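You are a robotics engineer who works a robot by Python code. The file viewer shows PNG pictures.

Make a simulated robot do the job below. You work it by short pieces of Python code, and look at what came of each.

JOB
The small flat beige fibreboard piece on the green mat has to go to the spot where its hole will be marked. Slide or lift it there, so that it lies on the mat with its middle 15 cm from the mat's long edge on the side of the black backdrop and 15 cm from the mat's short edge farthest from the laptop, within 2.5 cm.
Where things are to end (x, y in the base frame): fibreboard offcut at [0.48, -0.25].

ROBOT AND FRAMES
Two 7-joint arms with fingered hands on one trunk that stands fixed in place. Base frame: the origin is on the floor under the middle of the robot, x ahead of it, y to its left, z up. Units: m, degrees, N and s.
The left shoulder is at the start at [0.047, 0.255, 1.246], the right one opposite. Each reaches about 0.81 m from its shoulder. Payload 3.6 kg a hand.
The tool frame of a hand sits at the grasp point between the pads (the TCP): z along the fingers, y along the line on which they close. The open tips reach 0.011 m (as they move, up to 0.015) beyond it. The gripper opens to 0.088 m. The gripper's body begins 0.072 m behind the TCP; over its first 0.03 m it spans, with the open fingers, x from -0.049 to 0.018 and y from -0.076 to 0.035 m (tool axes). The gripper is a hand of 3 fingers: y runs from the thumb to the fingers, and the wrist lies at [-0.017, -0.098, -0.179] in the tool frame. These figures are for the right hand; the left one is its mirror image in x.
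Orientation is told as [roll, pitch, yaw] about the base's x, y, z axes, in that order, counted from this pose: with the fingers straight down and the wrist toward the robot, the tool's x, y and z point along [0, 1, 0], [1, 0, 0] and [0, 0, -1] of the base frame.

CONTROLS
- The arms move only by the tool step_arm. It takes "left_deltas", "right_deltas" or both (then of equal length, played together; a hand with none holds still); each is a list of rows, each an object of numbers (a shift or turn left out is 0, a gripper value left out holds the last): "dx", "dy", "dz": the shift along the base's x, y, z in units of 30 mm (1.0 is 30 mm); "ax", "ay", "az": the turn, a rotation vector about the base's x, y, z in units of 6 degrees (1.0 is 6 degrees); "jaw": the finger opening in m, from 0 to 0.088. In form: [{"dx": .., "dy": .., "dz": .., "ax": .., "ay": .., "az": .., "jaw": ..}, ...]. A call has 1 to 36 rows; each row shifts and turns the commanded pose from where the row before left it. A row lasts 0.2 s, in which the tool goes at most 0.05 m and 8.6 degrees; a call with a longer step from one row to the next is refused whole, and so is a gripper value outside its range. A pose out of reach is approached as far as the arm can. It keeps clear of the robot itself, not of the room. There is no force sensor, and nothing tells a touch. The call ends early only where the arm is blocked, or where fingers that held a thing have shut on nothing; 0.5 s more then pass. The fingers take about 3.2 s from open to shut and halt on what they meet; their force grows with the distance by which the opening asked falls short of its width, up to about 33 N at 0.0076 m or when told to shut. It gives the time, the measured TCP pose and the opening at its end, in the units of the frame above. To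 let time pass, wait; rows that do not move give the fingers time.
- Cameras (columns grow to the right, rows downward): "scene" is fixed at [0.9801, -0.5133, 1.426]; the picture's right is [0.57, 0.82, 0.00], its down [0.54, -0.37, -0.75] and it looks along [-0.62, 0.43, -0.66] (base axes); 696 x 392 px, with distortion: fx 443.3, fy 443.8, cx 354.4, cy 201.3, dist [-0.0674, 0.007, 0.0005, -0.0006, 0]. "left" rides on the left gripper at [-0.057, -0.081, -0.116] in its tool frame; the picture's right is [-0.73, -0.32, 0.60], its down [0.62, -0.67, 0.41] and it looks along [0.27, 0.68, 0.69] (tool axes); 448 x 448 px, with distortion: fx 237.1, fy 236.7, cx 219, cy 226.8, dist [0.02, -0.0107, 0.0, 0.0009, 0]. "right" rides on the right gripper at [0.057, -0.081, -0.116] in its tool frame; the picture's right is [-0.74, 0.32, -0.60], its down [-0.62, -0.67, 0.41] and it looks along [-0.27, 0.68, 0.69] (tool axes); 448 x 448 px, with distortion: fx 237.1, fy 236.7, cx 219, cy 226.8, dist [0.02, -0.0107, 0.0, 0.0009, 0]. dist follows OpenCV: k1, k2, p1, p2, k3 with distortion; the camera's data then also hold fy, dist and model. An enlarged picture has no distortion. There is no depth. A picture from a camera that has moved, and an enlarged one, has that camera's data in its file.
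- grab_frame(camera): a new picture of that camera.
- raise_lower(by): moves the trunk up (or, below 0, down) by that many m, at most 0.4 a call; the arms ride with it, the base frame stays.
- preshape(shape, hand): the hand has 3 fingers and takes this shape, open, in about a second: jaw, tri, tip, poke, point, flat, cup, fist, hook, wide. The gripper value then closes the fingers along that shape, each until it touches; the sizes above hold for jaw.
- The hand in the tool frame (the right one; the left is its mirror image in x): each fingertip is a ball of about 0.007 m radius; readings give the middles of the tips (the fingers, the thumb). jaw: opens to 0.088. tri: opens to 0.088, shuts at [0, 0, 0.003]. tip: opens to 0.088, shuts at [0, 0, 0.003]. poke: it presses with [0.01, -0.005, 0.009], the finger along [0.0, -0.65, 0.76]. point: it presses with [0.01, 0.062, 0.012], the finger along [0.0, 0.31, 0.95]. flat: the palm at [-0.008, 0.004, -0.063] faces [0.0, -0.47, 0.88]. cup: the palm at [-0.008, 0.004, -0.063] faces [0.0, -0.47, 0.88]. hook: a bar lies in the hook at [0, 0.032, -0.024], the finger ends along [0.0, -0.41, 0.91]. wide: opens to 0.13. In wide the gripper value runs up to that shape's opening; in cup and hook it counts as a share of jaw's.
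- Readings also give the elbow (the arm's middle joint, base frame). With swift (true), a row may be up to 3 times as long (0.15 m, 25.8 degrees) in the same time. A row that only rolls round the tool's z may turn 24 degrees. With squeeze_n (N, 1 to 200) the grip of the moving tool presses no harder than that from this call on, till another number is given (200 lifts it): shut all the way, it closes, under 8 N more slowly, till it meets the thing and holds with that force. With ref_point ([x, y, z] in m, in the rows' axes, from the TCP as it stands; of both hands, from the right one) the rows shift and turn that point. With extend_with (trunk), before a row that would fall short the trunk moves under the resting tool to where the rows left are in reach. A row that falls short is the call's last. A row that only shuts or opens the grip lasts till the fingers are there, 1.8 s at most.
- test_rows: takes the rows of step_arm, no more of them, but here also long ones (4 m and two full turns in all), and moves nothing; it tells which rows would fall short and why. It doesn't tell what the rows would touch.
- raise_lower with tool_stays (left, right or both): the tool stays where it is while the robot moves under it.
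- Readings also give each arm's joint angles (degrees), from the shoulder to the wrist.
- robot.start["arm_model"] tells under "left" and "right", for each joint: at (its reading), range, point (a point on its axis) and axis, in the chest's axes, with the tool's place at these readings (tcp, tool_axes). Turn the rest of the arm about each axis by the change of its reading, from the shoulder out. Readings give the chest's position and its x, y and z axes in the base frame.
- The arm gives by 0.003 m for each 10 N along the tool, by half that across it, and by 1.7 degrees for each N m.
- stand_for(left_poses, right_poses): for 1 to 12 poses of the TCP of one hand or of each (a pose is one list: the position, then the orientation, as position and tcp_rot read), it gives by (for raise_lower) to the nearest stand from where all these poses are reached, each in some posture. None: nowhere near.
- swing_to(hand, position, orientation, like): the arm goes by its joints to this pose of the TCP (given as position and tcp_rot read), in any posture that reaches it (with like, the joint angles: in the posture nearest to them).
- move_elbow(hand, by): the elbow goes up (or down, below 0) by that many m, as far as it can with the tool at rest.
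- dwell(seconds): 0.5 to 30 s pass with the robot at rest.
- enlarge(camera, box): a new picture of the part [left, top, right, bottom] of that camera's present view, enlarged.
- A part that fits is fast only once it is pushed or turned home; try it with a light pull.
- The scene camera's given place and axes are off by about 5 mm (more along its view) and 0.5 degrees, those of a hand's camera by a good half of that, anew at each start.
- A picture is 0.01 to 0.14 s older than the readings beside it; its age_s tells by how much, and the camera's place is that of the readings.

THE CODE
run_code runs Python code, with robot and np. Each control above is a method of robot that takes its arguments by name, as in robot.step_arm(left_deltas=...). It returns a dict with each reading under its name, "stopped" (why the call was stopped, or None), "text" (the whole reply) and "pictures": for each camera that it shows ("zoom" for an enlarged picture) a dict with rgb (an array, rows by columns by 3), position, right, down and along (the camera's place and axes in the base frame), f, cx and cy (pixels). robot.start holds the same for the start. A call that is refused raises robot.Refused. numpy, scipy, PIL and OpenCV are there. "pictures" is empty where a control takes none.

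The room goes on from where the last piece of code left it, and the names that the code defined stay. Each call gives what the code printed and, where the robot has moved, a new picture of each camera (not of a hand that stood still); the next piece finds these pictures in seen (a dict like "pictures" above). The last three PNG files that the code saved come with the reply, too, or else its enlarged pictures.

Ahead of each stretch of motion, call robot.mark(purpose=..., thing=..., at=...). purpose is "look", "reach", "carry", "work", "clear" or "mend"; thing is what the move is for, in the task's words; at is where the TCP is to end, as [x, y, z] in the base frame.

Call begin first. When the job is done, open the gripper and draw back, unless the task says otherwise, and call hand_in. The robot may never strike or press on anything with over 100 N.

Request:
begin()

```text
The code runs in /workdir/runs/start0.
time_s: 0.0
left_position: [0.4701, 0.0342, 1.1078]
left_tcp_rot: [0.0, 0.0, -0.1]
left_gripper_width: 0.0878
left_shape: jaw
left_fingertips: [[-0.0094, 0.0511, 0.0032], [0.0095, 0.0504, 0.0032], [0.0003, -0.0508, 0.0018]]
left_joint angles: [70.3, 12.1, -56.6, 112.2, 34.3, -115.4, 67.6]
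left_elbow: [0.3337, 0.2953, 1.1392]
right_position: [0.3307, -0.3734, 0.969]
right_tcp_rot: [0.0, 0.0, 0.0]
right_gripper_width: 0.0878
right_shape: jaw
right_fingertips: [[0.0103, 0.051, 0.0029], [-0.0104, 0.0504, 0.003], [0.0005, -0.0514, 0.0009]]
right_joint angles: [-29.3, 55.9, 24.2, 143.1, 42.0, -72.8, 33.3]
right_elbow: [-0.0235, -0.5181, 1.093]
trunk travel left (down, up): [-0.389, 0.369]
chest position: [0.0283, -0.0016, 1.2472]
chest axes: [[0.9974, -0.0003, -0.0716], [0.0004, 1.0, 0.001], [0.0716, -0.001, 0.9974]]
at 0 s; pictures: scene, right, left
```

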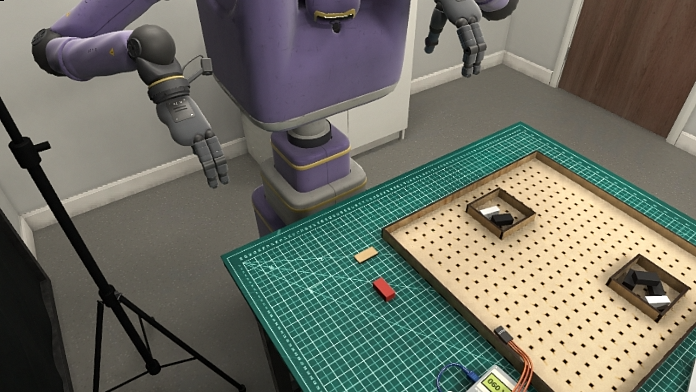

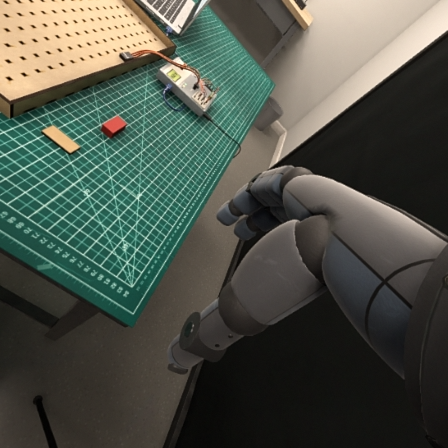

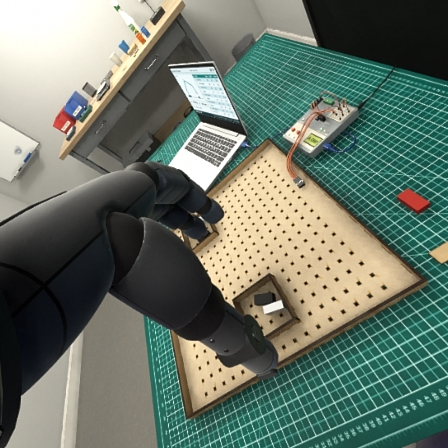

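```python
import cv2
from PIL import Image
S=robot.start
print(S.keys())
for k,p in S['pictures'].items():
    print(k,{a:(b if a!='rgb' else b.shape) for a,b in p.items()})
z1=robot.enlarge(camera='scene',box=[330,225,420,315])
z2=robot.enlarge(camera='right',box=[25,95,135,175])
for z in (z1,z2):
    p=z['pictures']['zoom']; print({a:(b if a!='rgb' else b.shape) for a,b in p.items()})
print(S['arm_model'])
```

```text
dict_keys(['stopped', 'text', 'time_s', 'left_position', 'left_tcp_rot', 'left_gripper_width', 'left_shape', 'left_fingertips', 'left_joint angles', 'left_elbow', 'right_position', 'right_tcp_rot', 'right_gripper_width', 'right_shape', 'right_fingertips', 'right_joint angles', 'right_elbow', 'trunk travel left (down, up)', 'chest position', 'chest axes', 'pictures', 'arm_model'])
scene {'position': array([ 0.9801, -0.5133,  1.426 ]), 'right': array([0.5694, 0.8221, 0.    ]), 'down': array([ 0.5404, -0.3743, -0.7536]), 'along': array([-0.6195,  0.4291, -0.6574]), 'f': 443.3, 'cx': 354.4, 'cy': 201.3, 'fy': 443.8, 'dist': array([-0.0674,  0.007 ,  0.0005, -0.0006,  0.    ]), 'model': 'radial', 'age_s': 0.091, 'rgb': (392, 696, 3)}
right {'position': array([ 0.2502, -0.3153,  1.0881]), 'right': array([ 0.3191, -0.7355,  0.5978]), 'down': array([-0.6655, -0.623 , -0.4112]), 'along': array([ 0.6748, -0.2665, -0.6882]), 'f': 237.1, 'cx': 219.0, 'cy': 226.8, 'fy': 236.7, 'dist': array([ 0.02  , -0.0107,  0.    ,  0.0009,  0.    ]), 'model': 'radial', 'age_s': 0.106, 'rgb': (448, 448, 3)}
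left {'position': array([ 0.3896, -0.0209,  1.2233]), 'right': array([-0.3209, -0.7333, -0.5995]), 'down': array([-0.6643,  0.6254, -0.4093]), 'along': array([ 0.6751,  0.2669, -0.6877]), 'f': 237.1, 'cx': 219.0, 'cy': 226.8, 'fy': 236.7, 'dist': array([ 0.02  , -0.0107,  0.    ,  0.0009,  0.    ]), 'model': 'radial', 'age_s': 0.124, 'rgb': (448, 448, 3)}
{'position': array([ 0.9801, -0.5133,  1.426 ]), 'right': array([0.5694, 0.8221, 0.    ]), 'down': array([ 0.5404, -0.3743, -0.7536]), 'along': array([-0.6195,  0.4291, -0.6574]), 'f': 1906.3, 'cx': 258.6, 'cy': -102.0, 'age_s': 0.091, 'rgb': (390, 696, 3)}
{'position': array([ 0.2502, -0.3153,  1.0881]), 'right': array([ 0.3191, -0.7355,  0.5978]), 'down': array([-0.6655, -0.623 , -0.4112]), 'along': array([ 0.6748, -0.2665, -0.6882]), 'f': 973.4, 'cx': 791.2, 'cy': 599.1, 'age_s': 0.106, 'rgb': (448, 448, 3)}
{'left': {'at': [70.28, 12.14, -56.59, 112.21, 34.29, -115.42, 67.62], 'range': [[-66.0, 170.0], [-23.0, 147.0], [-147.0, 147.0], [2.0, 144.0], [-164.0, 164.0], [-115.0, 115.0], [-172.0, 172.0]], 'point': [[0.0171, 0.1878, 0.0005], [0.0171, 0.2559, 0.0004], [0.1033, 0.2755, -0.0303], [0.3147, 0.2976, -0.0884], [0.3412, 0.2174, -0.0415], [0.3364, 0.054, 0.0663], [0.3726, 0.0539, 0.0249]], 'axis': [[-0.0001, -1.0, 0.001], [0.3352, 0.0009, 0.9421], [-0.9211, -0.2099, 0.3279], [-0.1707, -0.5392, -0.8247], [0.0242, 0.8345, -0.5505], [-0.6959, -0.3813, -0.6085], [-0.6586, 0.0012, 0.7525]], 'slides': [False, False, False, False, False, False, False], 'tcp': [0.4471, 0.0369, -0.105], 'tool_axes': [[0.0003, 1.0, -0.0013], [0.9973, -0.0002, 0.0731], [0.0731, -0.0013, -0.9973]]}, 'right': {'at': [-29.33, 55.86, 24.17, 143.14, 42.0, -72.77, 33.32], 'range': [[-66.0, 170.0], [-23.0, 147.0], [-147.0, 147.0], [2.0, 144.0], [-164.0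, 164.0], [-115.0, 115.0], [-172.0, 172.0]], 'point': [[0.0171, -0.1853, 0.0009], [0.017, -0.2533, 0.0009], [-0.0086, -0.3309, -0.0448], [-0.0404, -0.5184, -0.156], [0.0507, -0.4899, -0.1402], [0.2065, -0.3872, -0.0811], [0.2427, -0.3873, -0.1225]], 'axis': [[-0.0001, -1.0, 0.001], [-0.8729, 0.0006, 0.4879], [-0.2739, -0.8282, -0.489], [0.011, -0.5111, 0.8594], [0.796, 0.5246, 0.3018], [0.4131, -0.8354, 0.3626], [0.6583, -0.0011, -0.7527]], 'slides': [False, False, False, False, False, False, False], 'tcp': [0.3171, -0.3707, -0.2525], 'tool_axes': [[0.0004, 1.0, -0.0012], [0.9974, -0.0003, 0.0727], [0.0727, -0.0012, -0.9973]]}}
at 0 s; pictures: 002_zoom.png, 003_zoom.png
```

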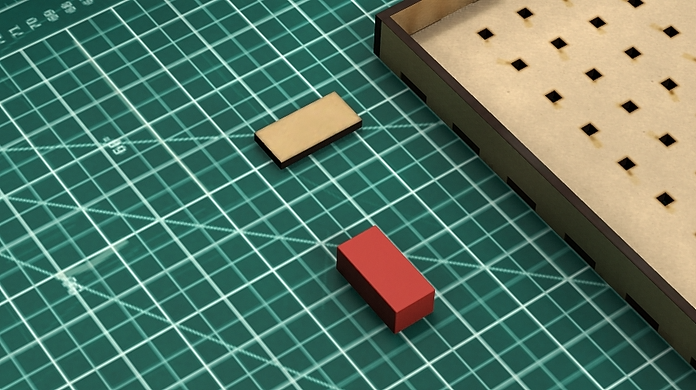

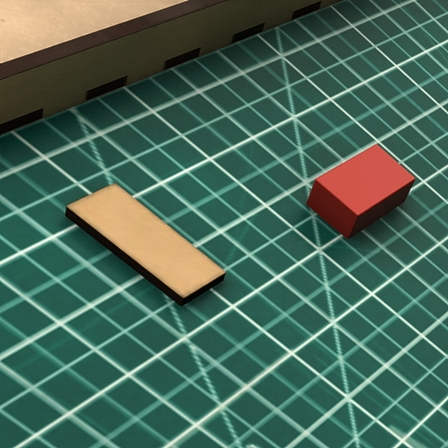

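```python
def ray(p,uv):
    u,v=uv
    if 'dist' in p:
        K=np.array([[p['f'],0,p['cx']],[0,p['fy'],p['cy']],[0,0,1]])
        x,y=cv2.undistortPoints(np.array([[[u,v]]],float),K,np.array(p['dist']))[0,0]
    else:
        x=(u-p['cx'])/p['f'];y=(v-p['cy'])/p['f']
    d=p['right']*x+p['down']*y+p['along']
    return np.array(p['position']),d/np.linalg.norm(d)
def tri(*rs):
    A=np.zeros((3,3));b=np.zeros(3)
    for o,d in rs:
        M=np.eye(3)-np.outer(d,d);A+=M;b+=M@o
    X=np.linalg.solve(A,b)
    return X,[np.linalg.norm(np.cross(X-o,d)) for o,d in rs]
def onz(p,uv,z):
    o,d=ray(p,uv);return o+d*(z-o[2])/d[2]
def proj(p,X):
    X=np.atleast_2d(X)-p['position']
    c=np.stack([X@p['right'],X@p['down'],X@p['along']],1)
    K=np.array([[p['f'],0,p['cx']],[0,p.get('fy',p['f']),p['cy']],[0,0,1]])
    return cv2.projectPoints(c,np.zeros(3),np.zeros(3),K,np.array(p.get('dist',np.zeros(5))))[0][:,0]
np.set_printoptions(precision=4,suppress=True)
a=z1['pictures']['zoom'];b=z2['pictures']['zoom']
for s,r in [((255,132),(183,298)),((334,92),(66,207)),((362,120),(113,183)),((282,163),(226,272)),((337,247),(357,215)),((375,225),(315,180)),((434,289),(376,144)),((396,313),(415,178))]:
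    print(tri(ray(a,s),ray(b,r)))
P=S['pictures']
print('corner',tri(ray(P['scene'],(221,256)),ray(P['right'],(133,326))))
print('tray',tri(ray(P['scene'],(382,228)),ray(P['right'],(10,101)),ray(P['left'],(427,281))))
z3=robot.enlarge(camera='scene',box=[205,230,330,300])
z4=robot.enlarge(camera='right',box=[80,240,180,340])
z5=robot.enlarge(camera='left',box=[338,180,448,290])
```

```text
(array([ 0.4894, -0.1777,  0.7612]), [np.float64(0.0024335141768005225), np.float64(0.0024335141768005684)])
(array([ 0.4897, -0.1323,  0.7606]), [np.float64(0.0025056545002910984), np.float64(0.002505654500291096)])
(array([ 0.5112, -0.1318,  0.7603]), [np.float64(0.0023831857914428005), np.float64(0.0023831857914427836)])
(array([ 0.5114, -0.1778,  0.7606]), [np.float64(0.002261879865510198), np.float64(0.0022618798655101957)])
(array([ 0.5703, -0.1899,  0.7698]), [np.float64(0.0017964409343765777), np.float64(0.0017964409343765)])
(array([ 0.5702, -0.1696,  0.7698]), [np.float64(0.002266354069893444), np.float64(0.002266354069893399)])
(array([ 0.6117, -0.1696,  0.7696]), [np.float64(0.001977939039527578), np.float64(0.0019779390395275698)])
(array([ 0.612 , -0.19  ,  0.7693]), [np.float64(0.0017081100781659144), np.float64(0.0017081100781659463)])
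corner (array([ 0.3364, -0.3948,  0.7593]), [np.float64(0.00018362168528112443), np.float64(0.00018362168528101823)])
tray (array([ 0.4759, -0.0977,  0.7844]), [np.float64(0.0023583995974427235), np.float64(0.0028871871558871077), np.float64(0.003152589741422051)])
at 0 s; pictures: 004_zoom.png, 005_zoom.png, 006_zoom.png
```

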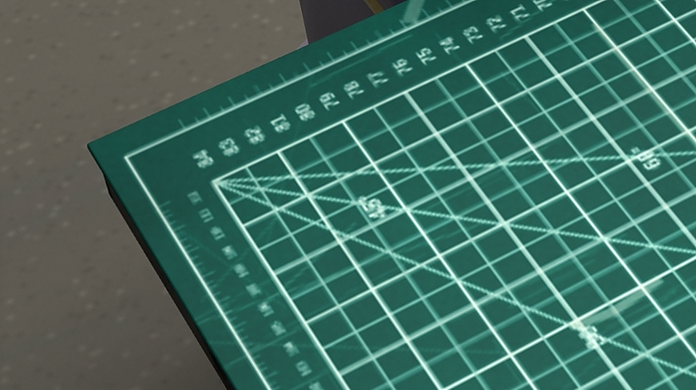

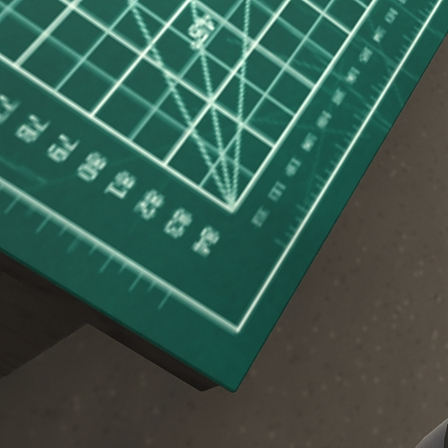

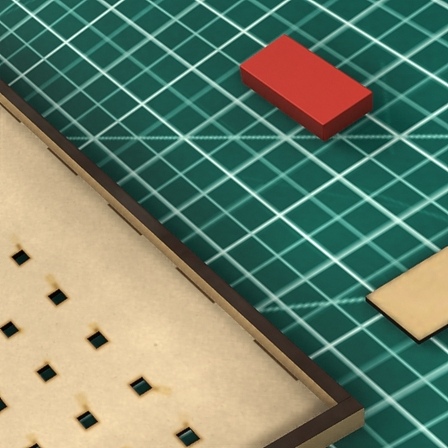

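```python
R0=[robot.enlarge(camera='right',box=bx)['pictures']['zoom'] for bx in ([0,60,150,210],[20,100,100,180],[80,90,160,170],[0,20,110,130],[40,170,180,310])]
def rows_to(p0,p1,n,jaw0=None,jaw1=None,rot=(0,0,0)):
    p0=np.array(p0,float);p1=np.array(p1,float)
    t=np.linspace(0,1,n+1);s=t*t*(3-2*t)
    out=[]
    for i in range(n):
        ds=s[i+1]-s[i];d=(p1-p0)*ds/0.03
        r=dict(dx=float(d[0]),dy=float(d[1]),dz=float(d[2]),ax=rot[0]*ds/6,ay=rot[1]*ds/6,az=rot[2]*ds/6)
        if jaw1 is not None: r['jaw']=float(jaw0+(jaw1-jaw0)*t[i+1])
        out.append(r)
    return out
rows=rows_to(S['right_position'],[0.5,-0.155,0.81],12,0.088,0.046)+rows_to([0.5,-0.155,0.81],[0.5,-0.155,0.768],4)+rows_to([0.5,-0.155,0.768],[0.48,-0.25,0.768],6)
print(robot.test_rows(right_deltas=rows)['text'])
c=z3['pictures']['zoom'];d=z4['pictures']['zoom'];e=z5['pictures']['zoom']
for s,r in [((88,144),(236,390)),((125,158),(239,330)),((214,181),(233,210))]:
    print(tri(ray(c,s),ray(d,r)))
for s,r,l in [((334,92),(66,207),(420,340)),((362,120),(113,183),(367,297)),((337,247),(357,215),(373,93)),((375,225),(315,180),(327,125)),((434,289),(376,144),(240,67)),((396,313),(415,178),(285,35))]:
    print(tri(ray(a,s),ray(b,r),ray(e,l)), tri(ray(b,r),ray(e,l))[0])
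z6=robot.enlarge(camera='scene',box=[340,238,394,270])
Image.fromarray(z6['pictures']['zoom']['rgb']).save('a.png')
Image.fromarray(R0[1]['rgb']).resize((896,896),Image.LANCZOS).save('b.png')
```

```text
every row is in reach
right fingertips at the last pose, as now bent (base frame): [[0.529, -0.239, 0.767], [0.529, -0.259, 0.767], [0.427, -0.249, 0.769]]
(array([ 0.3351, -0.3955,  0.7589]), [np.float64(7.4116821164702e-05), np.float64(7.411682116466394e-05)])
(array([ 0.3491, -0.3871,  0.7588]), [np.float64(5.0241472563157844e-05), np.float64(5.0241472563119104e-05)])
(array([ 0.3774, -0.3655,  0.7587]), [np.float64(0.0004240512835194654), np.float64(0.0004240512835193098)])
(array([ 0.4885, -0.1327,  0.7607]), [np.float64(0.0030703101538033643), np.float64(0.0023265200852588884), np.float64(0.0018302685698678713)]) [ 0.488  -0.1343  0.7598]
(array([ 0.5099, -0.1325,  0.7605]), [np.float64(0.0031870579857379857), np.float64(0.002042540170391933), np.float64(0.0020762339178030677)]) [ 0.5091 -0.1341  0.7603]
(array([ 0.5689, -0.1905,  0.7699]), [np.float64(0.002716664311692462), np.float64(0.0014593051576646853), np.float64(0.0020853926735204583)]) [ 0.5675 -0.1918  0.7706]
(array([ 0.5687, -0.1705,  0.7701]), [np.float64(0.00342381270588024), np.float64(0.001670480811949931), np.float64(0.0024558463231115894)]) [ 0.5671 -0.1722  0.7708]
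(array([ 0.6103, -0.1702,  0.7696]), [np.float64(0.0028833354276884137), np.float64(0.0015797617507103184), np.float64(0.0020781911081387155)]) [ 0.609  -0.1716  0.77  ]
(array([ 0.6106, -0.1907,  0.7694]), [np.float64(0.0028176042874868096), np.float64(0.0012271445522854271), np.float64(0.002281476226619457)]) [ 0.6087 -0.192   0.7706]
at 0 s; pictures: scene, a.png, b.png
```

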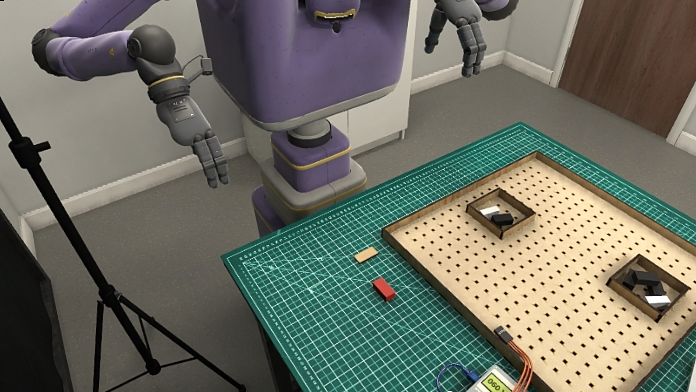

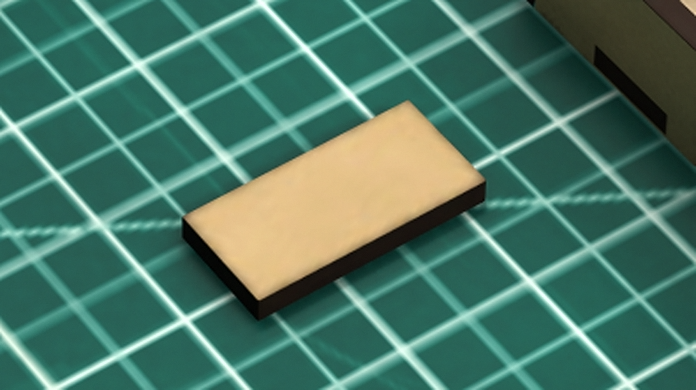

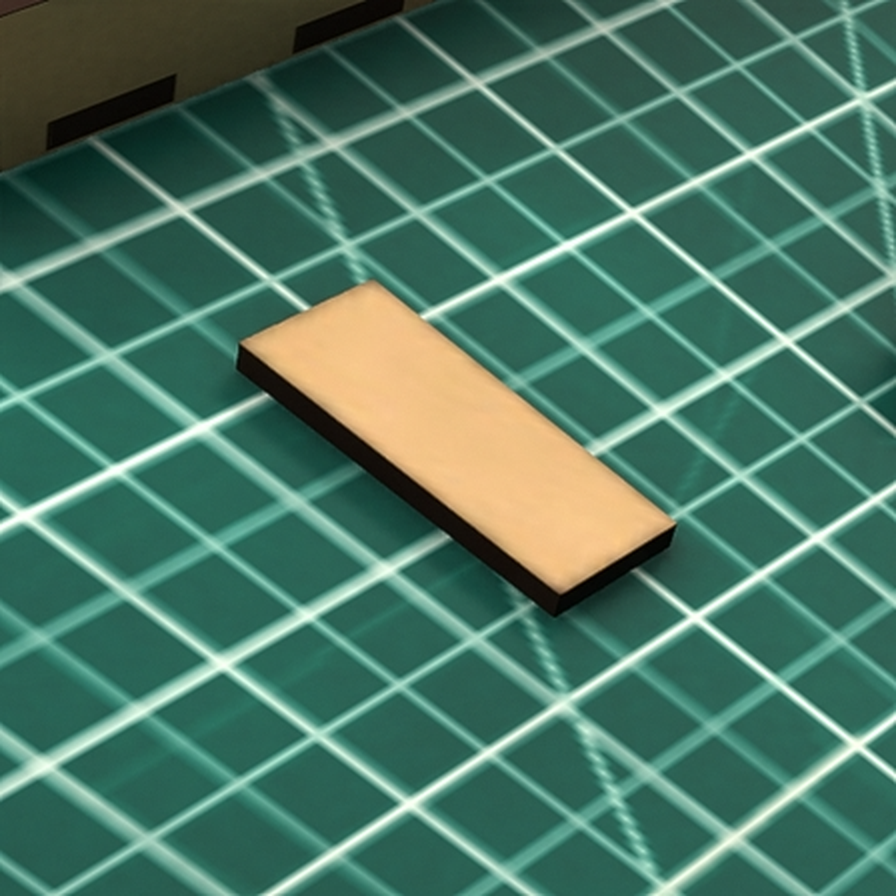

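```python
pre=[0.498,-0.157,0.80]
robot.mark(purpose='reach',thing='fibreboard piece',at=[0.498,-0.157,0.768])
r1=robot.step_arm(right_deltas=rows_to(S['right_position'],pre,13,0.088,0.042))
print(r1['text'])
q=r1['pictures']['right']
print(proj(q,np.array([[0.488,-0.18,0.76],[0.488,-0.134,0.76],[0.51,-0.134,0.76],[0.51,-0.18,0.76]])))
```

```text
time_s: 3.8
left_position: [0.4702, 0.0358, 1.1077]
left_tcp_rot: [0.1, 0.1, -0.1]
left_gripper_width: 0.0878
left_shape: jaw
left_fingertips: [[-0.0094, 0.0511, 0.0032], [0.0095, 0.0504, 0.0032], [0.0003, -0.0508, 0.0018]]
left_joint angles: [70.3, 12.1, -56.6, 112.4, 34.3, -115.6, 67.7]
left_elbow: [0.3337, 0.2953, 1.1392]
right_position: [0.4969, -0.1552, 0.8018]
right_tcp_rot: [0.1, 0.0, 0.0]
right_gripper_width: 0.041
right_shape: jaw
right_fingertips: [[0.0095, 0.0285, 0.0027], [-0.0102, 0.0275, 0.003], [-0.0006, -0.0294, 0.0036]]
right_joint angles: [20.9, 18.2, -36.2, 96.2, 2.0, -69.4, 39.3]
right_elbow: [0.1585, -0.3364, 0.961]
right joints allow a turn about the tool's z of: [70.0, -140.0]
trunk travel left (down, up): [-0.389, 0.369]
chest position: [0.03, -0.0001, 1.2458]
chest axes: [[0.9974, 0.0, -0.0722], [0.0, 1.0, 0.0003], [0.0722, -0.0003, 0.9974]]
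Traceback (most recent call last):
  File "code4", line 6, in <module>
    q=r1['pictures']['right']
      ~~~~~~~~~~~~~~^^^^^^^^^
KeyError: 'right'
at 4 s; pictures: scene, right
```

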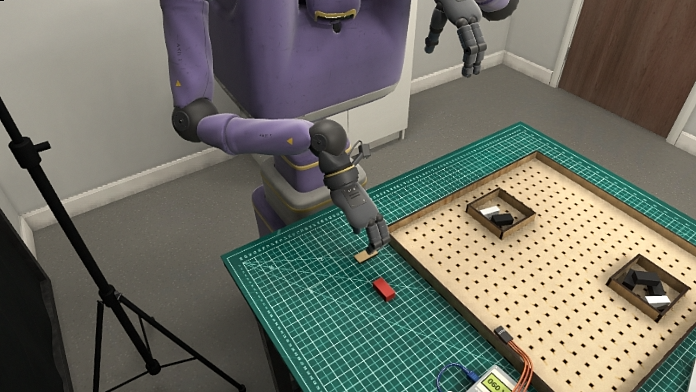

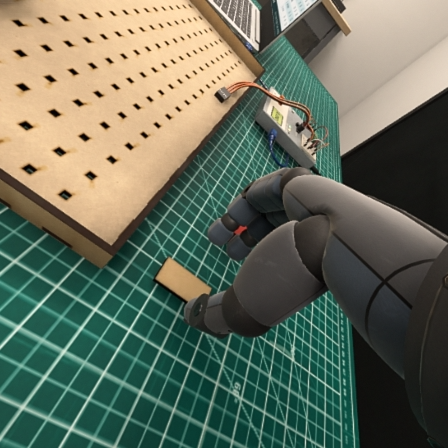

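```python
g=robot.grab_frame(camera='right');print(g['text'])
q=g['pictures']['right']
print(proj(q,np.array([[0.488,-0.18,0.76],[0.488,-0.134,0.76],[0.51,-0.134,0.76],[0.51,-0.18,0.76]])))
R1=robot.enlarge(camera='right',box=[135,210,265,340])['pictures']['zoom']
S1=robot.enlarge(camera='scene',box=[340,205,410,272])['pictures']['zoom']
Image.fromarray(R1['rgb']).resize((896,896),Image.LANCZOS).save('a.png')
Image.fromarray(S1['rgb']).resize((1392,780),Image.LANCZOS).save('b.png')
for p in (R1,S1):print({a:(b if a!='rgb' else b.shape) for a,b in p.items()})
```

```text
taken
[[202.4978 316.5765]
 [153.3138 282.5381]
 [167.8499 258.9083]
 [212.3278 291.789 ]]
{'position': array([ 0.4161, -0.0988,  0.9192]), 'right': array([ 0.3192, -0.7354,  0.5978]), 'down': array([-0.6661, -0.6228, -0.4104]), 'along': array([ 0.6741, -0.2672, -0.6886]), 'f': 818.4, 'cx': 289.3, 'cy': 58.0, 'age_s': 0.094, 'rgb': (448, 448, 3)}
{'position': array([ 0.9801, -0.5133,  1.426 ]), 'right': array([0.5694, 0.8221, 0.    ]), 'down': array([ 0.5404, -0.3743, -0.7536]), 'along': array([-0.6195,  0.4291, -0.6574]), 'f': 2571.6, 'cx': 227.9, 'cy': -21.4, 'age_s': 0.113, 'rgb': (390, 696, 3)}
at 4 s; pictures: a.png, b.png
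```

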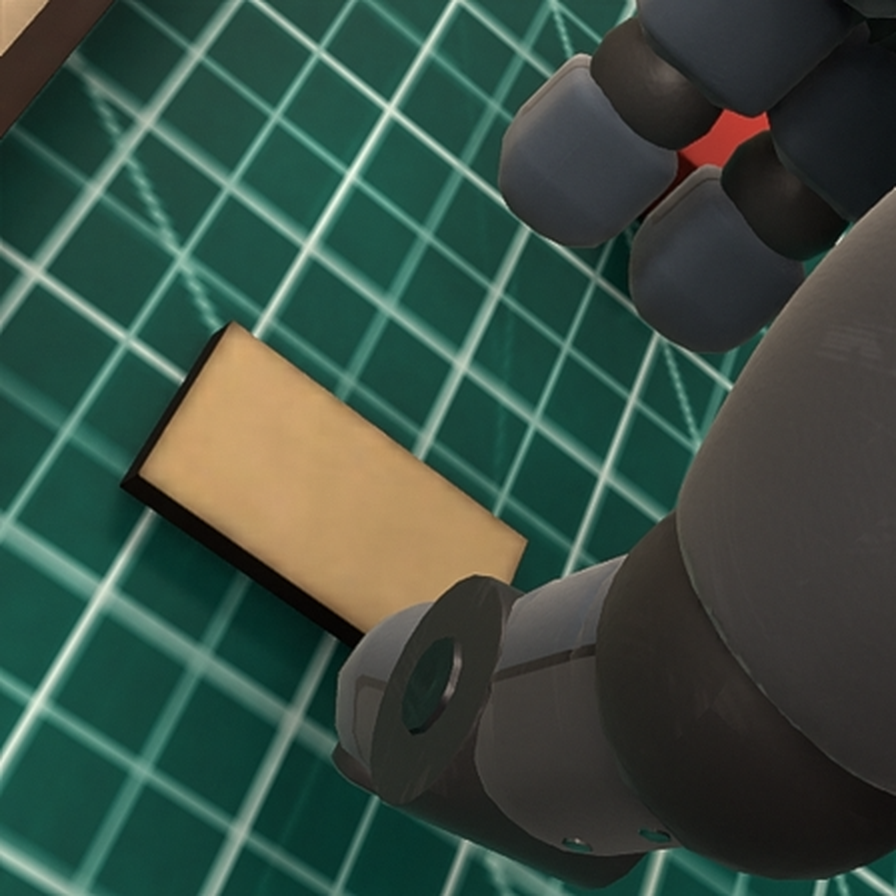

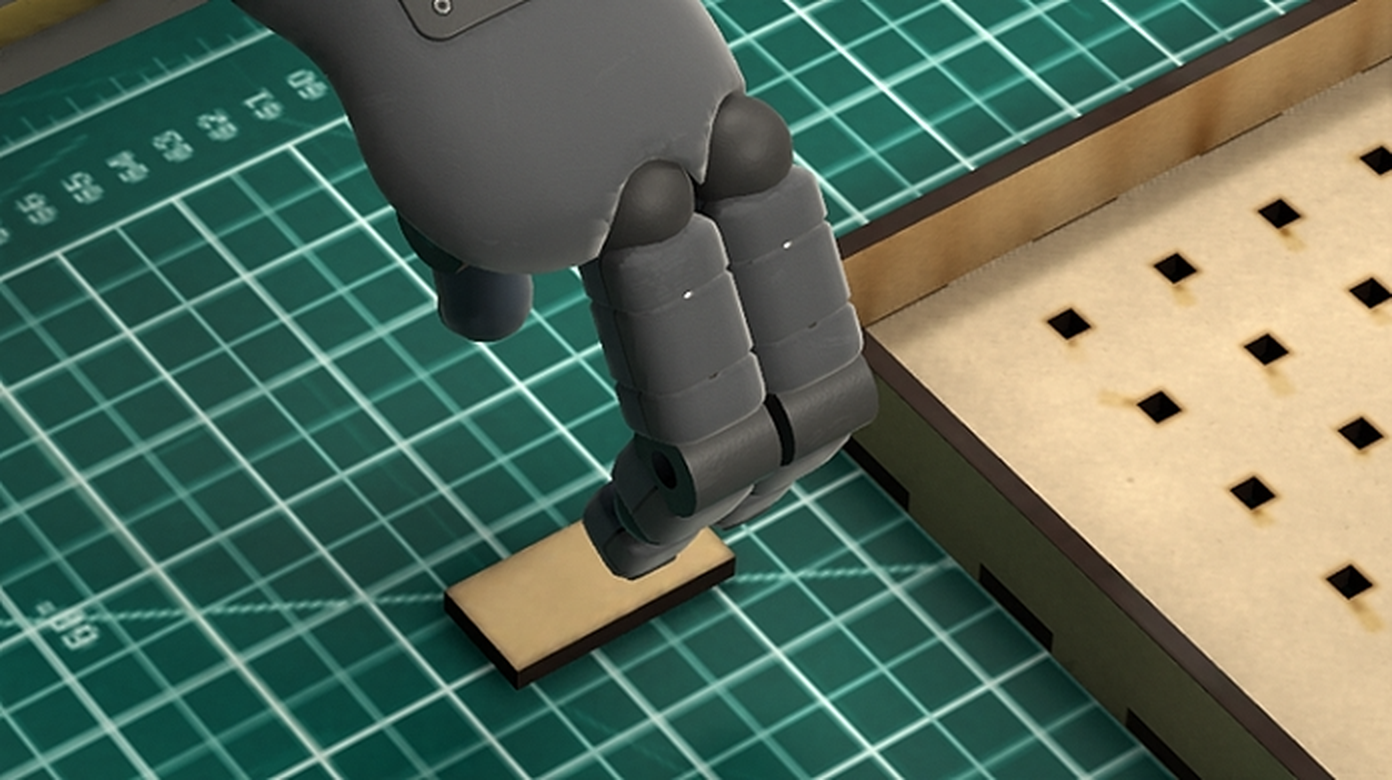

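```python
from scipy.optimize import least_squares
from scipy.spatial.transform import Rotation as Rot
h=lambda u,v:((u+0.5)/2-0.5,(v+0.5)/2-0.5)
Z6=z6['pictures']['zoom']
for n_,u0,u1 in [('A',(240,343),(138,472)),('B',(373,280),(233,321)),('C',(677,523),(528,541)),('Ab',(236,369),(120,486))]:
    print(n_,tri(ray(R0[1],h(*u0)),ray(R1,h(*u1))))
def adj(p,v):
    M=np.stack([p['right'],p['down'],p['along']],1)
    M2=M@Rot.from_rotvec(v[3:]).as_matrix()
    o=dict(p);o.update(position=p['position']+M@v[:3],right=M2[:,0],down=M2[:,1],along=M2[:,2]);return o
def model(x):
    zm,t,cx,cy,w,l,yaw=x[18:25]
    c_,s_=np.cos(yaw),np.sin(yaw)
    f=lambda i,j,z:np.array([cx+c_*i*w/2-s_*j*l/2,cy+s_*i*w/2+c_*j*l/2,z])
    D={}
    for n_,(i,j) in dict(A=(-1,1),B=(1,1),C=(1,-1),D=(-1,-1)).items():
        D[n_]=f(i,j,zm+t);D[n_+'b']=f(i,j,zm)
    for k in range(3):D['m%d'%k]=np.array([x[25+2*k],x[26+2*k],zm])
    for k in range(4):D['r%d'%k]=np.array([x[31+2*k],x[32+2*k],x[39]])
    return D
obs=[(1,R0[1],dict(A=h(240,343),B=h(373,280),C=h(677,523),D=h(558,593),Ab=h(236,369),Db=h(554,617),Cb=h(672,547))),
(1,R1,dict(A=h(138,472),B=h(233,321),C=h(528,541),Ab=h(120,486))),
(0,Z6,dict(A=(408,100),B=(486,179),C=(259,300),D=(182,217),Cb=(259,320),Bb=(485,199),Db=(183,238))),
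(0,c,dict(m0=(88,144),m1=(125,158),m2=(214,181))),(1,d,dict(m0=(236,390),m1=(239,330),m2=(233,210))),
(0,a,dict(r0=(337,247),r1=(375,225),r2=(434,289),r3=(396,313))),(1,b,dict(r0=(357,215),r1=(315,180),r2=(376,144),r3=(415,178))),
(2,e,dict(A=(420,340),B=(367,297),r0=(373,93),r1=(327,125),r2=(240,67),r3=(285,35)))]
sig=np.r_[[.003,.003,.005],[.005]*3,[.002]*3,[.003]*3,[.002]*3,[.003]*3]
def res(x):
    D=model(x);r=[x[:18]/sig]
    for ci,p,o in obs:
        pp=adj(p,x[6*ci:6*ci+6])
        for n_,uv in o.items(): r.append((proj(pp,D[n_])[0]-uv)/1.2)
    return np.concatenate(r)
x0=np.r_[np.zeros(18),.754,.006,.499,-.157,.022,.046,0,.335,-.395,.349,-.387,.377,-.365,.57,-.19,.57,-.17,.61,-.17,.61,-.19,.77]
sol=least_squares(res,x0,x_scale=0.001);X=sol.x
sd=np.sqrt(np.diag(np.linalg.inv(sol.jac.T@sol.jac)))
print(sol.cost,X[:18].reshape(3,6),X[18:],sd[18:25],sep='\n')
def toolR(rot):
    return Rot.from_euler('xyz',rot,degrees=True).as_matrix()@np.array([[0,1,0],[1,0,0],[0,0,-1]]).T
tips=np.array(r1['right_position'])+np.array(r1['right_fingertips'])@toolR(r1['right_tcp_rot']).T
print(tips,proj(R1,tips)*2,proj(adj(R1,X[6:12]),tips)*2,proj(S1,tips)*2,proj(adj(S1,X[:6]),tips)*2,sep='\n')
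```

```text
A (array([ 0.4916, -0.1336,  0.7582]), [np.float64(0.0005465227425020999), np.float64(0.0005465227425020602)])
B (array([ 0.5127, -0.1338,  0.7585]), [np.float64(0.0004218265850409632), np.float64(0.00042182658504119565)])
C (array([ 0.5131, -0.1791,  0.7579]), [np.float64(0.0003360618292975238), np.float64(0.000336061829297296)])
Ab (array([ 0.4913, -0.1338,  0.7536]), [np.float64(0.0005564672266086972), np.float64(0.0005564672266087057)])
10.347351859091734
[[-0.0007  0.0013  0.0076 -0.0049 -0.0022  0.001 ]
 [-0.0001  0.0005 -0.0019 -0.0018  0.0029  0.0019]
 [-0.0006 -0.0018  0.0014  0.0012 -0.0016 -0.0015]]
[ 0.7537  0.0049  0.5014 -0.1572  0.0216  0.0457 -0.0023  0.3352 -0.3976
  0.3495 -0.3891  0.3781 -0.3674  0.5713 -0.1923  0.571  -0.1724  0.6126
 -0.172   0.6128 -0.1926  0.7683]
[0.0017 0.0002 0.0015 0.0015 0.0001 0.0001 0.0031]
[[ 0.5254 -0.1457  0.7991]
 [ 0.5244 -0.1654  0.7988]
 [ 0.4675 -0.1558  0.7982]]
[[555.2398 171.0826]
 [687.495  292.7217]
 [406.3859 741.6882]]
[[551.5036 162.4395]
 [682.4805 282.5905]
 [406.1479 723.459 ]]
[[717.3371 495.3844]
 [617.5285 543.419 ]
 [467.6236 319.7253]]
[[735.5365 466.6786]
 [634.9451 515.1531]
 [483.3337 289.9248]]
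at 4 s; pictures: none, as the robot has not moved
```

```python
robot.mark(purpose='reach',thing='fibreboard piece',at=[0.5015,-0.157,0.764])
r2=robot.step_arm(right_deltas=rows_to([0,0,0],[0.0048,-0.001,-0.038],5))
print(r2['text'])
R2=robot.enlarge(camera='right',box=[150,200,290,340])['pictures']['zoom']
S2=robot.enlarge(camera='scene',box=[335,215,405,282])['pictures']['zoom']
Image.fromarray(R2['rgb']).resize((896,896),Image.LANCZOS).save('a.png')
Image.fromarray(S2['rgb']).resize((1392,780),Image.LANCZOS).save('b.png')
print({a:(b if a!='rgb' else b.shape) for a,b in R2.items()})
D=model(X)
for n_ in 'ABCD':print(n_,proj(adj(R2,X[6:12]),D[n_])*2)
```

```text
time_s: 5.0
left_position: [0.4702, 0.0358, 1.1078]
left_tcp_rot: [0.1, 0.1, -0.1]
left_gripper_width: 0.0878
left_shape: jaw
left_fingertips: [[-0.0094, 0.0511, 0.0032], [0.0095, 0.0504, 0.0032], [0.0003, -0.0508, 0.0018]]
left_joint angles: [70.3, 12.1, -56.6, 112.4, 34.3, -115.6, 67.7]
left_elbow: [0.3337, 0.2953, 1.1392]
right_position: [0.502, -0.1567, 0.7643]
right_tcp_rot: [0.1, 0.0, 0.0]
right_gripper_width: 0.0412
right_shape: jaw
right_fingertips: [[0.0095, 0.0285, 0.0027], [-0.0102, 0.0275, 0.003], [-0.0006, -0.0294, 0.0036]]
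right_joint angles: [20.6, 16.6, -36.7, 88.3, 0.4, -62.1, 39.7]
right_elbow: [0.1554, -0.3271, 0.9633]
right joints allow a turn about the tool's z of: [70.0, -120.0]
trunk travel left (down, up): [-0.389, 0.369]
chest position: [0.03, -0.0001, 1.2459]
chest axes: [[0.9974, 0.0, -0.0722], [0.0, 1.0, 0.0002], [0.0722, -0.0002, 0.9974]]
{'position': array([ 0.4214, -0.0998,  0.8808]), 'right': array([ 0.318 , -0.7351,  0.5987]), 'down': array([-0.666 , -0.6226, -0.4109]), 'along': array([ 0.6748, -0.2681, -0.6876]), 'f': 760.0, 'cx': 220.9, 'cy': 85.8, 'age_s': 0.106, 'rgb': (448, 448, 3)}
A [[162.8049 437.1752]]
B [[255.1223 272.7473]]
C [[570.7987 521.1439]]
D [[515.6769 695.9099]]
at 5 s; pictures: scene, right, a.png, b.png
```

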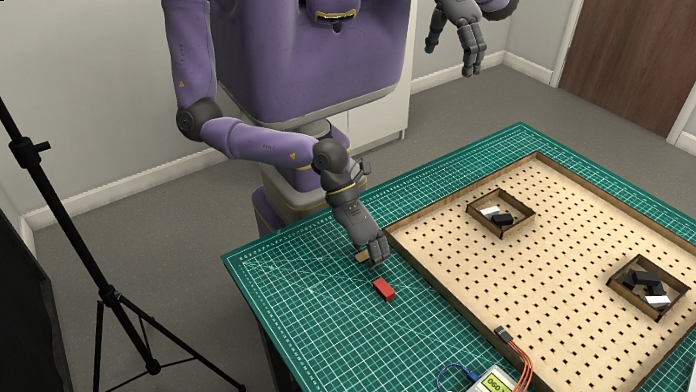

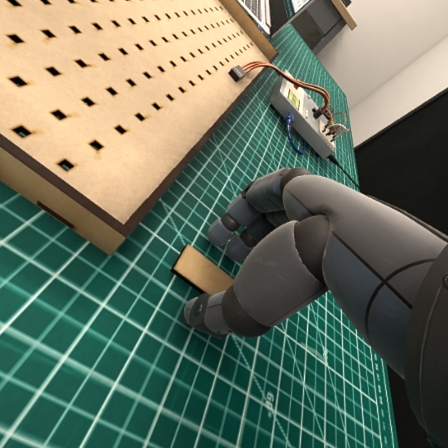

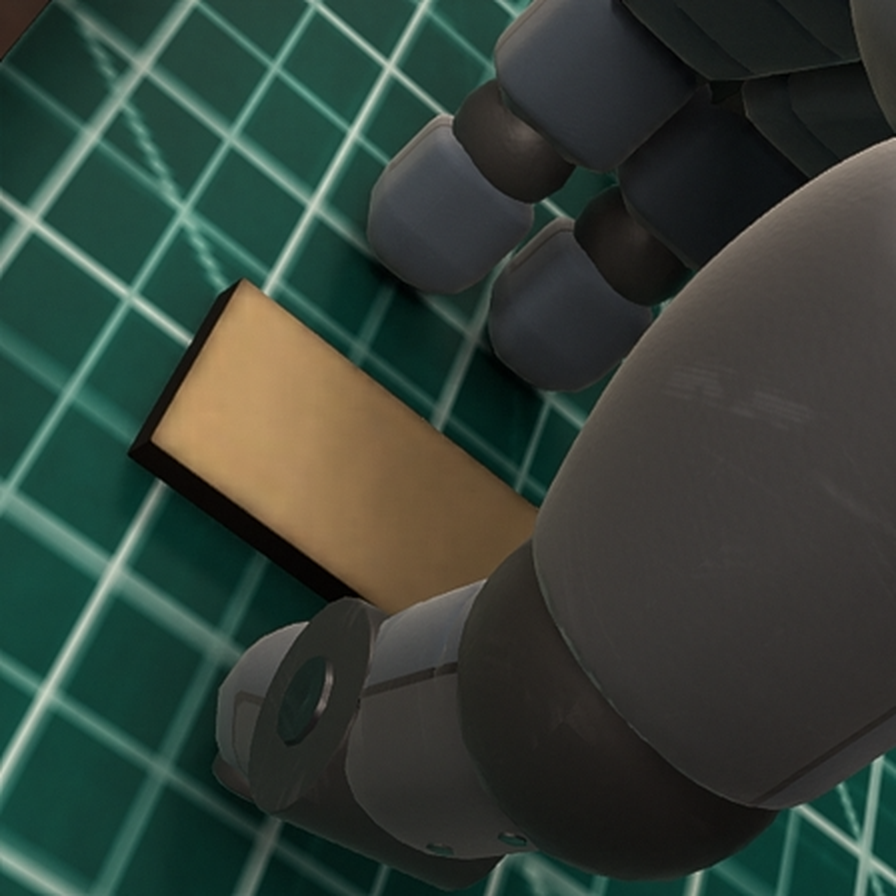

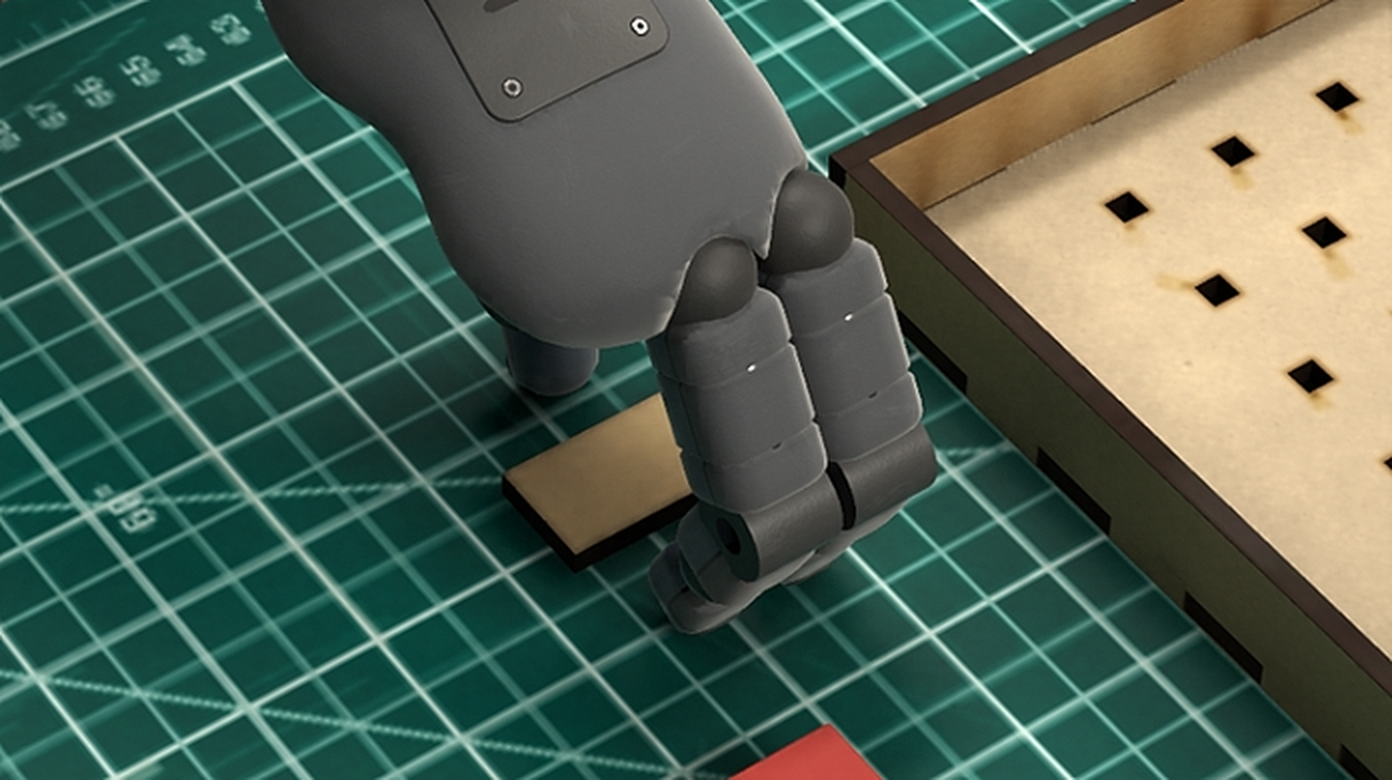

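```python
def fitpos(p,o):
    def rr(t):
        pp=dict(p);pp['position']=p['position']+t
        return np.concatenate([proj(pp,D[k])[0]-uv for k,uv in o.items()]+[t/0.002])
    t=least_squares(rr,np.zeros(3),x_scale=.001).x
    pp=dict(p);pp['position']=p['position']+t;print('shift',t);return pp
R2a=fitpos(adj(R2,X[6:12]),dict(A=h(152,441),B=h(243,279),Ab=h(128,454),Bb=h(222,294)))
S2a=adj(S2,X[:6])
print(tri(ray(R2a,h(497,355)),ray(S2a,h(695,634))))
print(tri(ray(R2a,h(555,322)),ray(S2a,h(692,590))))
print(tri(ray(R2a,h(222,750)),ray(S2a,h(552,396))))
print(tri(ray(R2a,h(300,705)),ray(S2a,h(552,352))))
tips=np.array(r2['right_position'])+np.array(r2['right_fingertips'])@toolR(r2['right_tcp_rot']).T;print(tips)
```

```text
shift [-0.0002 -0.0003  0.002 ]
(array([ 0.5325, -0.1695,  0.7505]), [np.float64(0.00014476313557847546), np.float64(0.00014476313557844464)])
(array([ 0.5323, -0.1696,  0.7617]), [np.float64(0.0006393883291008506), np.float64(0.0006393883291007003)])
(array([ 0.4738, -0.1578,  0.7493]), [np.float64(1.4923415058509224e-05), np.float64(1.4923415058487e-05)])
(array([ 0.4755, -0.1581,  0.7621]), [np.float64(0.0007799030690084645), np.float64(0.0007799030690085594)])
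[[ 0.5305 -0.1472  0.7616]
 [ 0.5295 -0.1669  0.7613]
 [ 0.4726 -0.1573  0.7607]]
at 5 s; pictures: none, as the robot has not moved
```

```python
robot.mark(purpose='reach',thing='fibreboard piece',at=[0.5015,-0.157,0.7635])
r3=robot.step_arm(right_deltas=[dict(dz=-0.001/0.03,jaw=0.035),dict(jaw=0.0)],squeeze_n=10)
print(r3['text'])
def look(boxS=[335,215,405,282]):
    R2=robot.enlarge(camera='right',box=[150,200,290,340])['pictures']['zoom']
    S2=robot.enlarge(camera='scene',box=boxS)['pictures']['zoom']
    Image.fromarray(R2['rgb']).resize((896,896),Image.LANCZOS).save('a.png')
    Image.fromarray(S2['rgb']).resize((1392,780),Image.LANCZOS).save('b.png')
    print(R2['position'])
    return R2,S2
R3,S3=look()
```

```text
time_s: 6.0
left_position: [0.4702, 0.036, 1.1077]
left_tcp_rot: [0.1, 0.1, -0.1]
left_gripper_width: 0.0878
left_shape: jaw
left_fingertips: [[-0.0094, 0.0511, 0.0032], [0.0095, 0.0504, 0.0032], [0.0003, -0.0508, 0.0018]]
left_joint angles: [70.3, 12.1, -56.6, 112.4, 34.3, -115.6, 67.7]
left_elbow: [0.3337, 0.2953, 1.1392]
right_position: [0.5012, -0.157, 0.7645]
right_tcp_rot: [0.1, -0.1, 0.0]
right_gripper_width: 0.025
right_shape: jaw
right_fingertips: [[0.0096, 0.0193, 0.0015], [-0.0097, 0.0191, 0.0021], [0.0012, -0.0132, 0.0015]]
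right_joint angles: [20.6, 16.6, -36.7, 88.1, 0.3, -61.9, 39.7]
right_elbow: [0.1577, -0.327, 0.9624]
right joints allow a turn about the tool's z of: [70.0, -120.0]
trunk travel left (down, up): [-0.389, 0.369]
chest position: [0.0299, -0.0, 1.2459]
chest axes: [[0.9974, 0.0, -0.0721], [0.0, 1.0, 0.0002], [0.0721, -0.0002, 0.9974]]
[ 0.4203 -0.0985  0.8805]
at 6 s; pictures: scene, right, a.png, b.png
```

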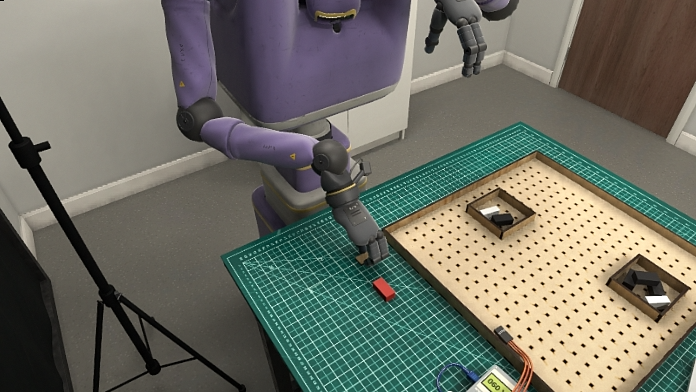

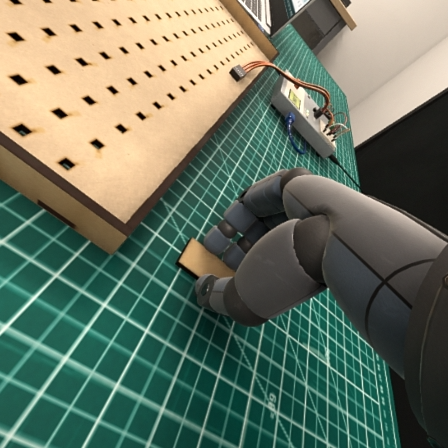

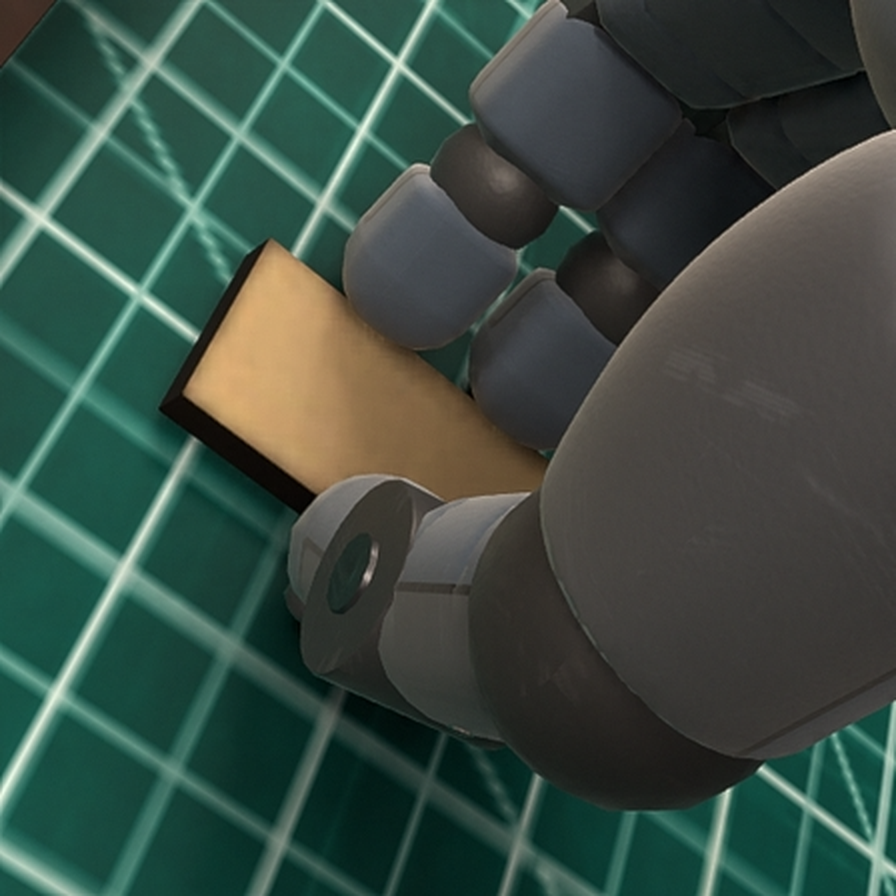

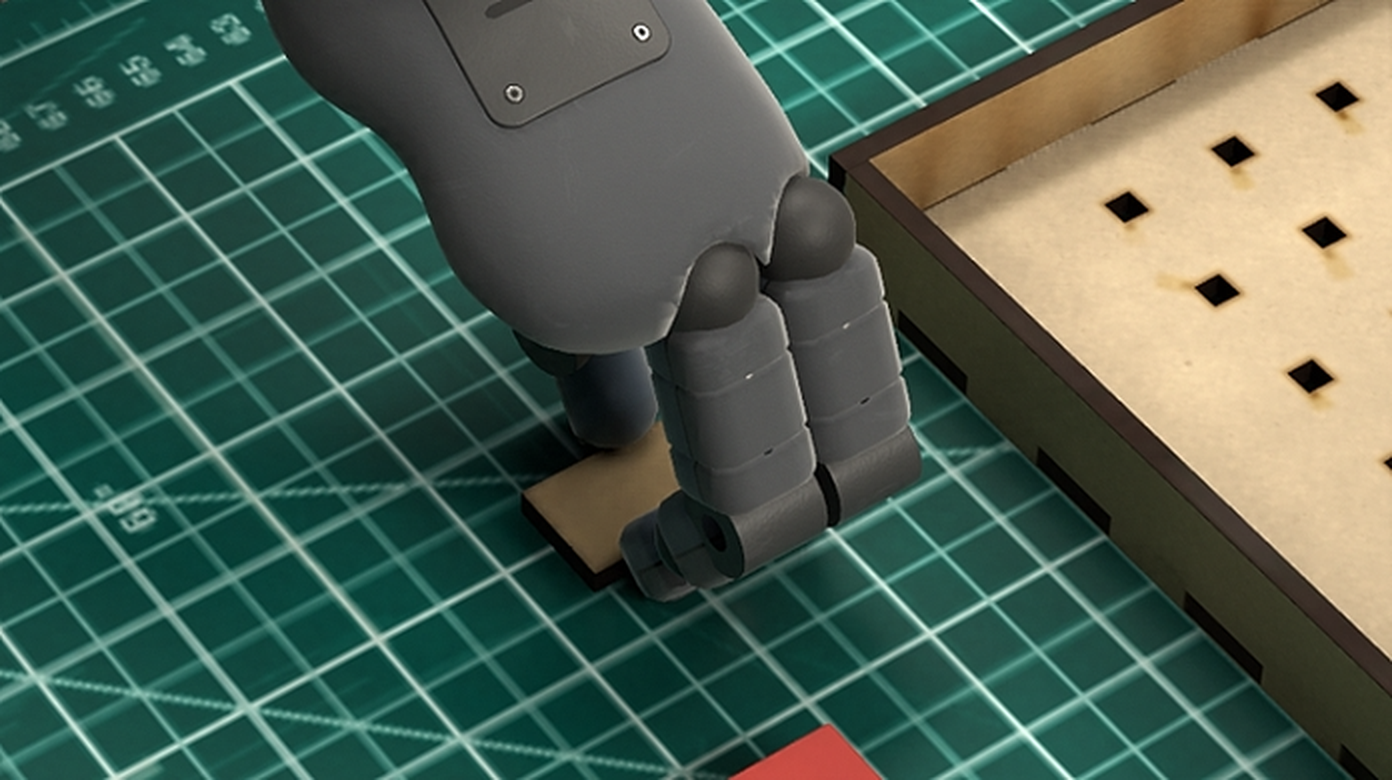

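```python
S3a=adj(S3,X[:6]);zt=X[18]+X[19]
Dn=onz(S3a,h(521,490),zt);Cn=onz(S3a,h(594,574),zt)
cen=(Dn+Cn)/2+np.array([0,X[23]/2,0]);print(Dn,Cn,cen)
dl=np.array([0.481-cen[0],-0.2495-cen[1],0]);print(dl)
robot.mark(purpose='carry',thing='fibreboard piece',at=[float(v) for v in np.array(r3['right_position'])+dl])
r4=robot.step_arm(right_deltas=rows_to([0,0,0],dl,10))
print(r4['text'])
R4,S4=look([290,235,360,302])
```

```text
[ 0.4954 -0.1794  0.7586] [ 0.5177 -0.18    0.7586] [ 0.5065 -0.1569  0.7586]
[-0.0255 -0.0926  0.    ]
time_s: 8.3
left_position: [0.4715, 0.0347, 1.1081]
left_tcp_rot: [0.1, 0.1, -0.1]
left_gripper_width: 0.0878
left_shape: jaw
left_fingertips: [[-0.0094, 0.0511, 0.0032], [0.0095, 0.0504, 0.0032], [0.0003, -0.0508, 0.0018]]
left_joint angles: [70.4, 12.1, -56.5, 112.3, 34.4, -115.6, 67.6]
left_elbow: [0.3337, 0.2953, 1.1392]
right_position: [0.4759, -0.2494, 0.7635]
right_tcp_rot: [0.1, 0.0, 0.0]
right_gripper_width: 0.0216
right_shape: jaw
right_fingertips: [[0.0109, 0.0167, 0.0029], [-0.0098, 0.0166, 0.0029], [0.0012, -0.0132, 0.0015]]
right_joint angles: [14.1, 30.4, -32.0, 96.0, 9.8, -57.3, 37.1]
right_elbow: [0.12, -0.3979, 0.9767]
right joints allow a turn about the tool's z of: [170.0, -150.0]
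trunk travel left (down, up): [-0.389, 0.369]
chest position: [0.0296, -0.0003, 1.2456]
chest axes: [[0.9974, 0.0, -0.072], [0.0, 1.0, 0.0004], [0.072, -0.0004, 0.9974]]
[ 0.3957 -0.1923  0.8828]
at 8 s; pictures: scene, right, a.png, b.png
```

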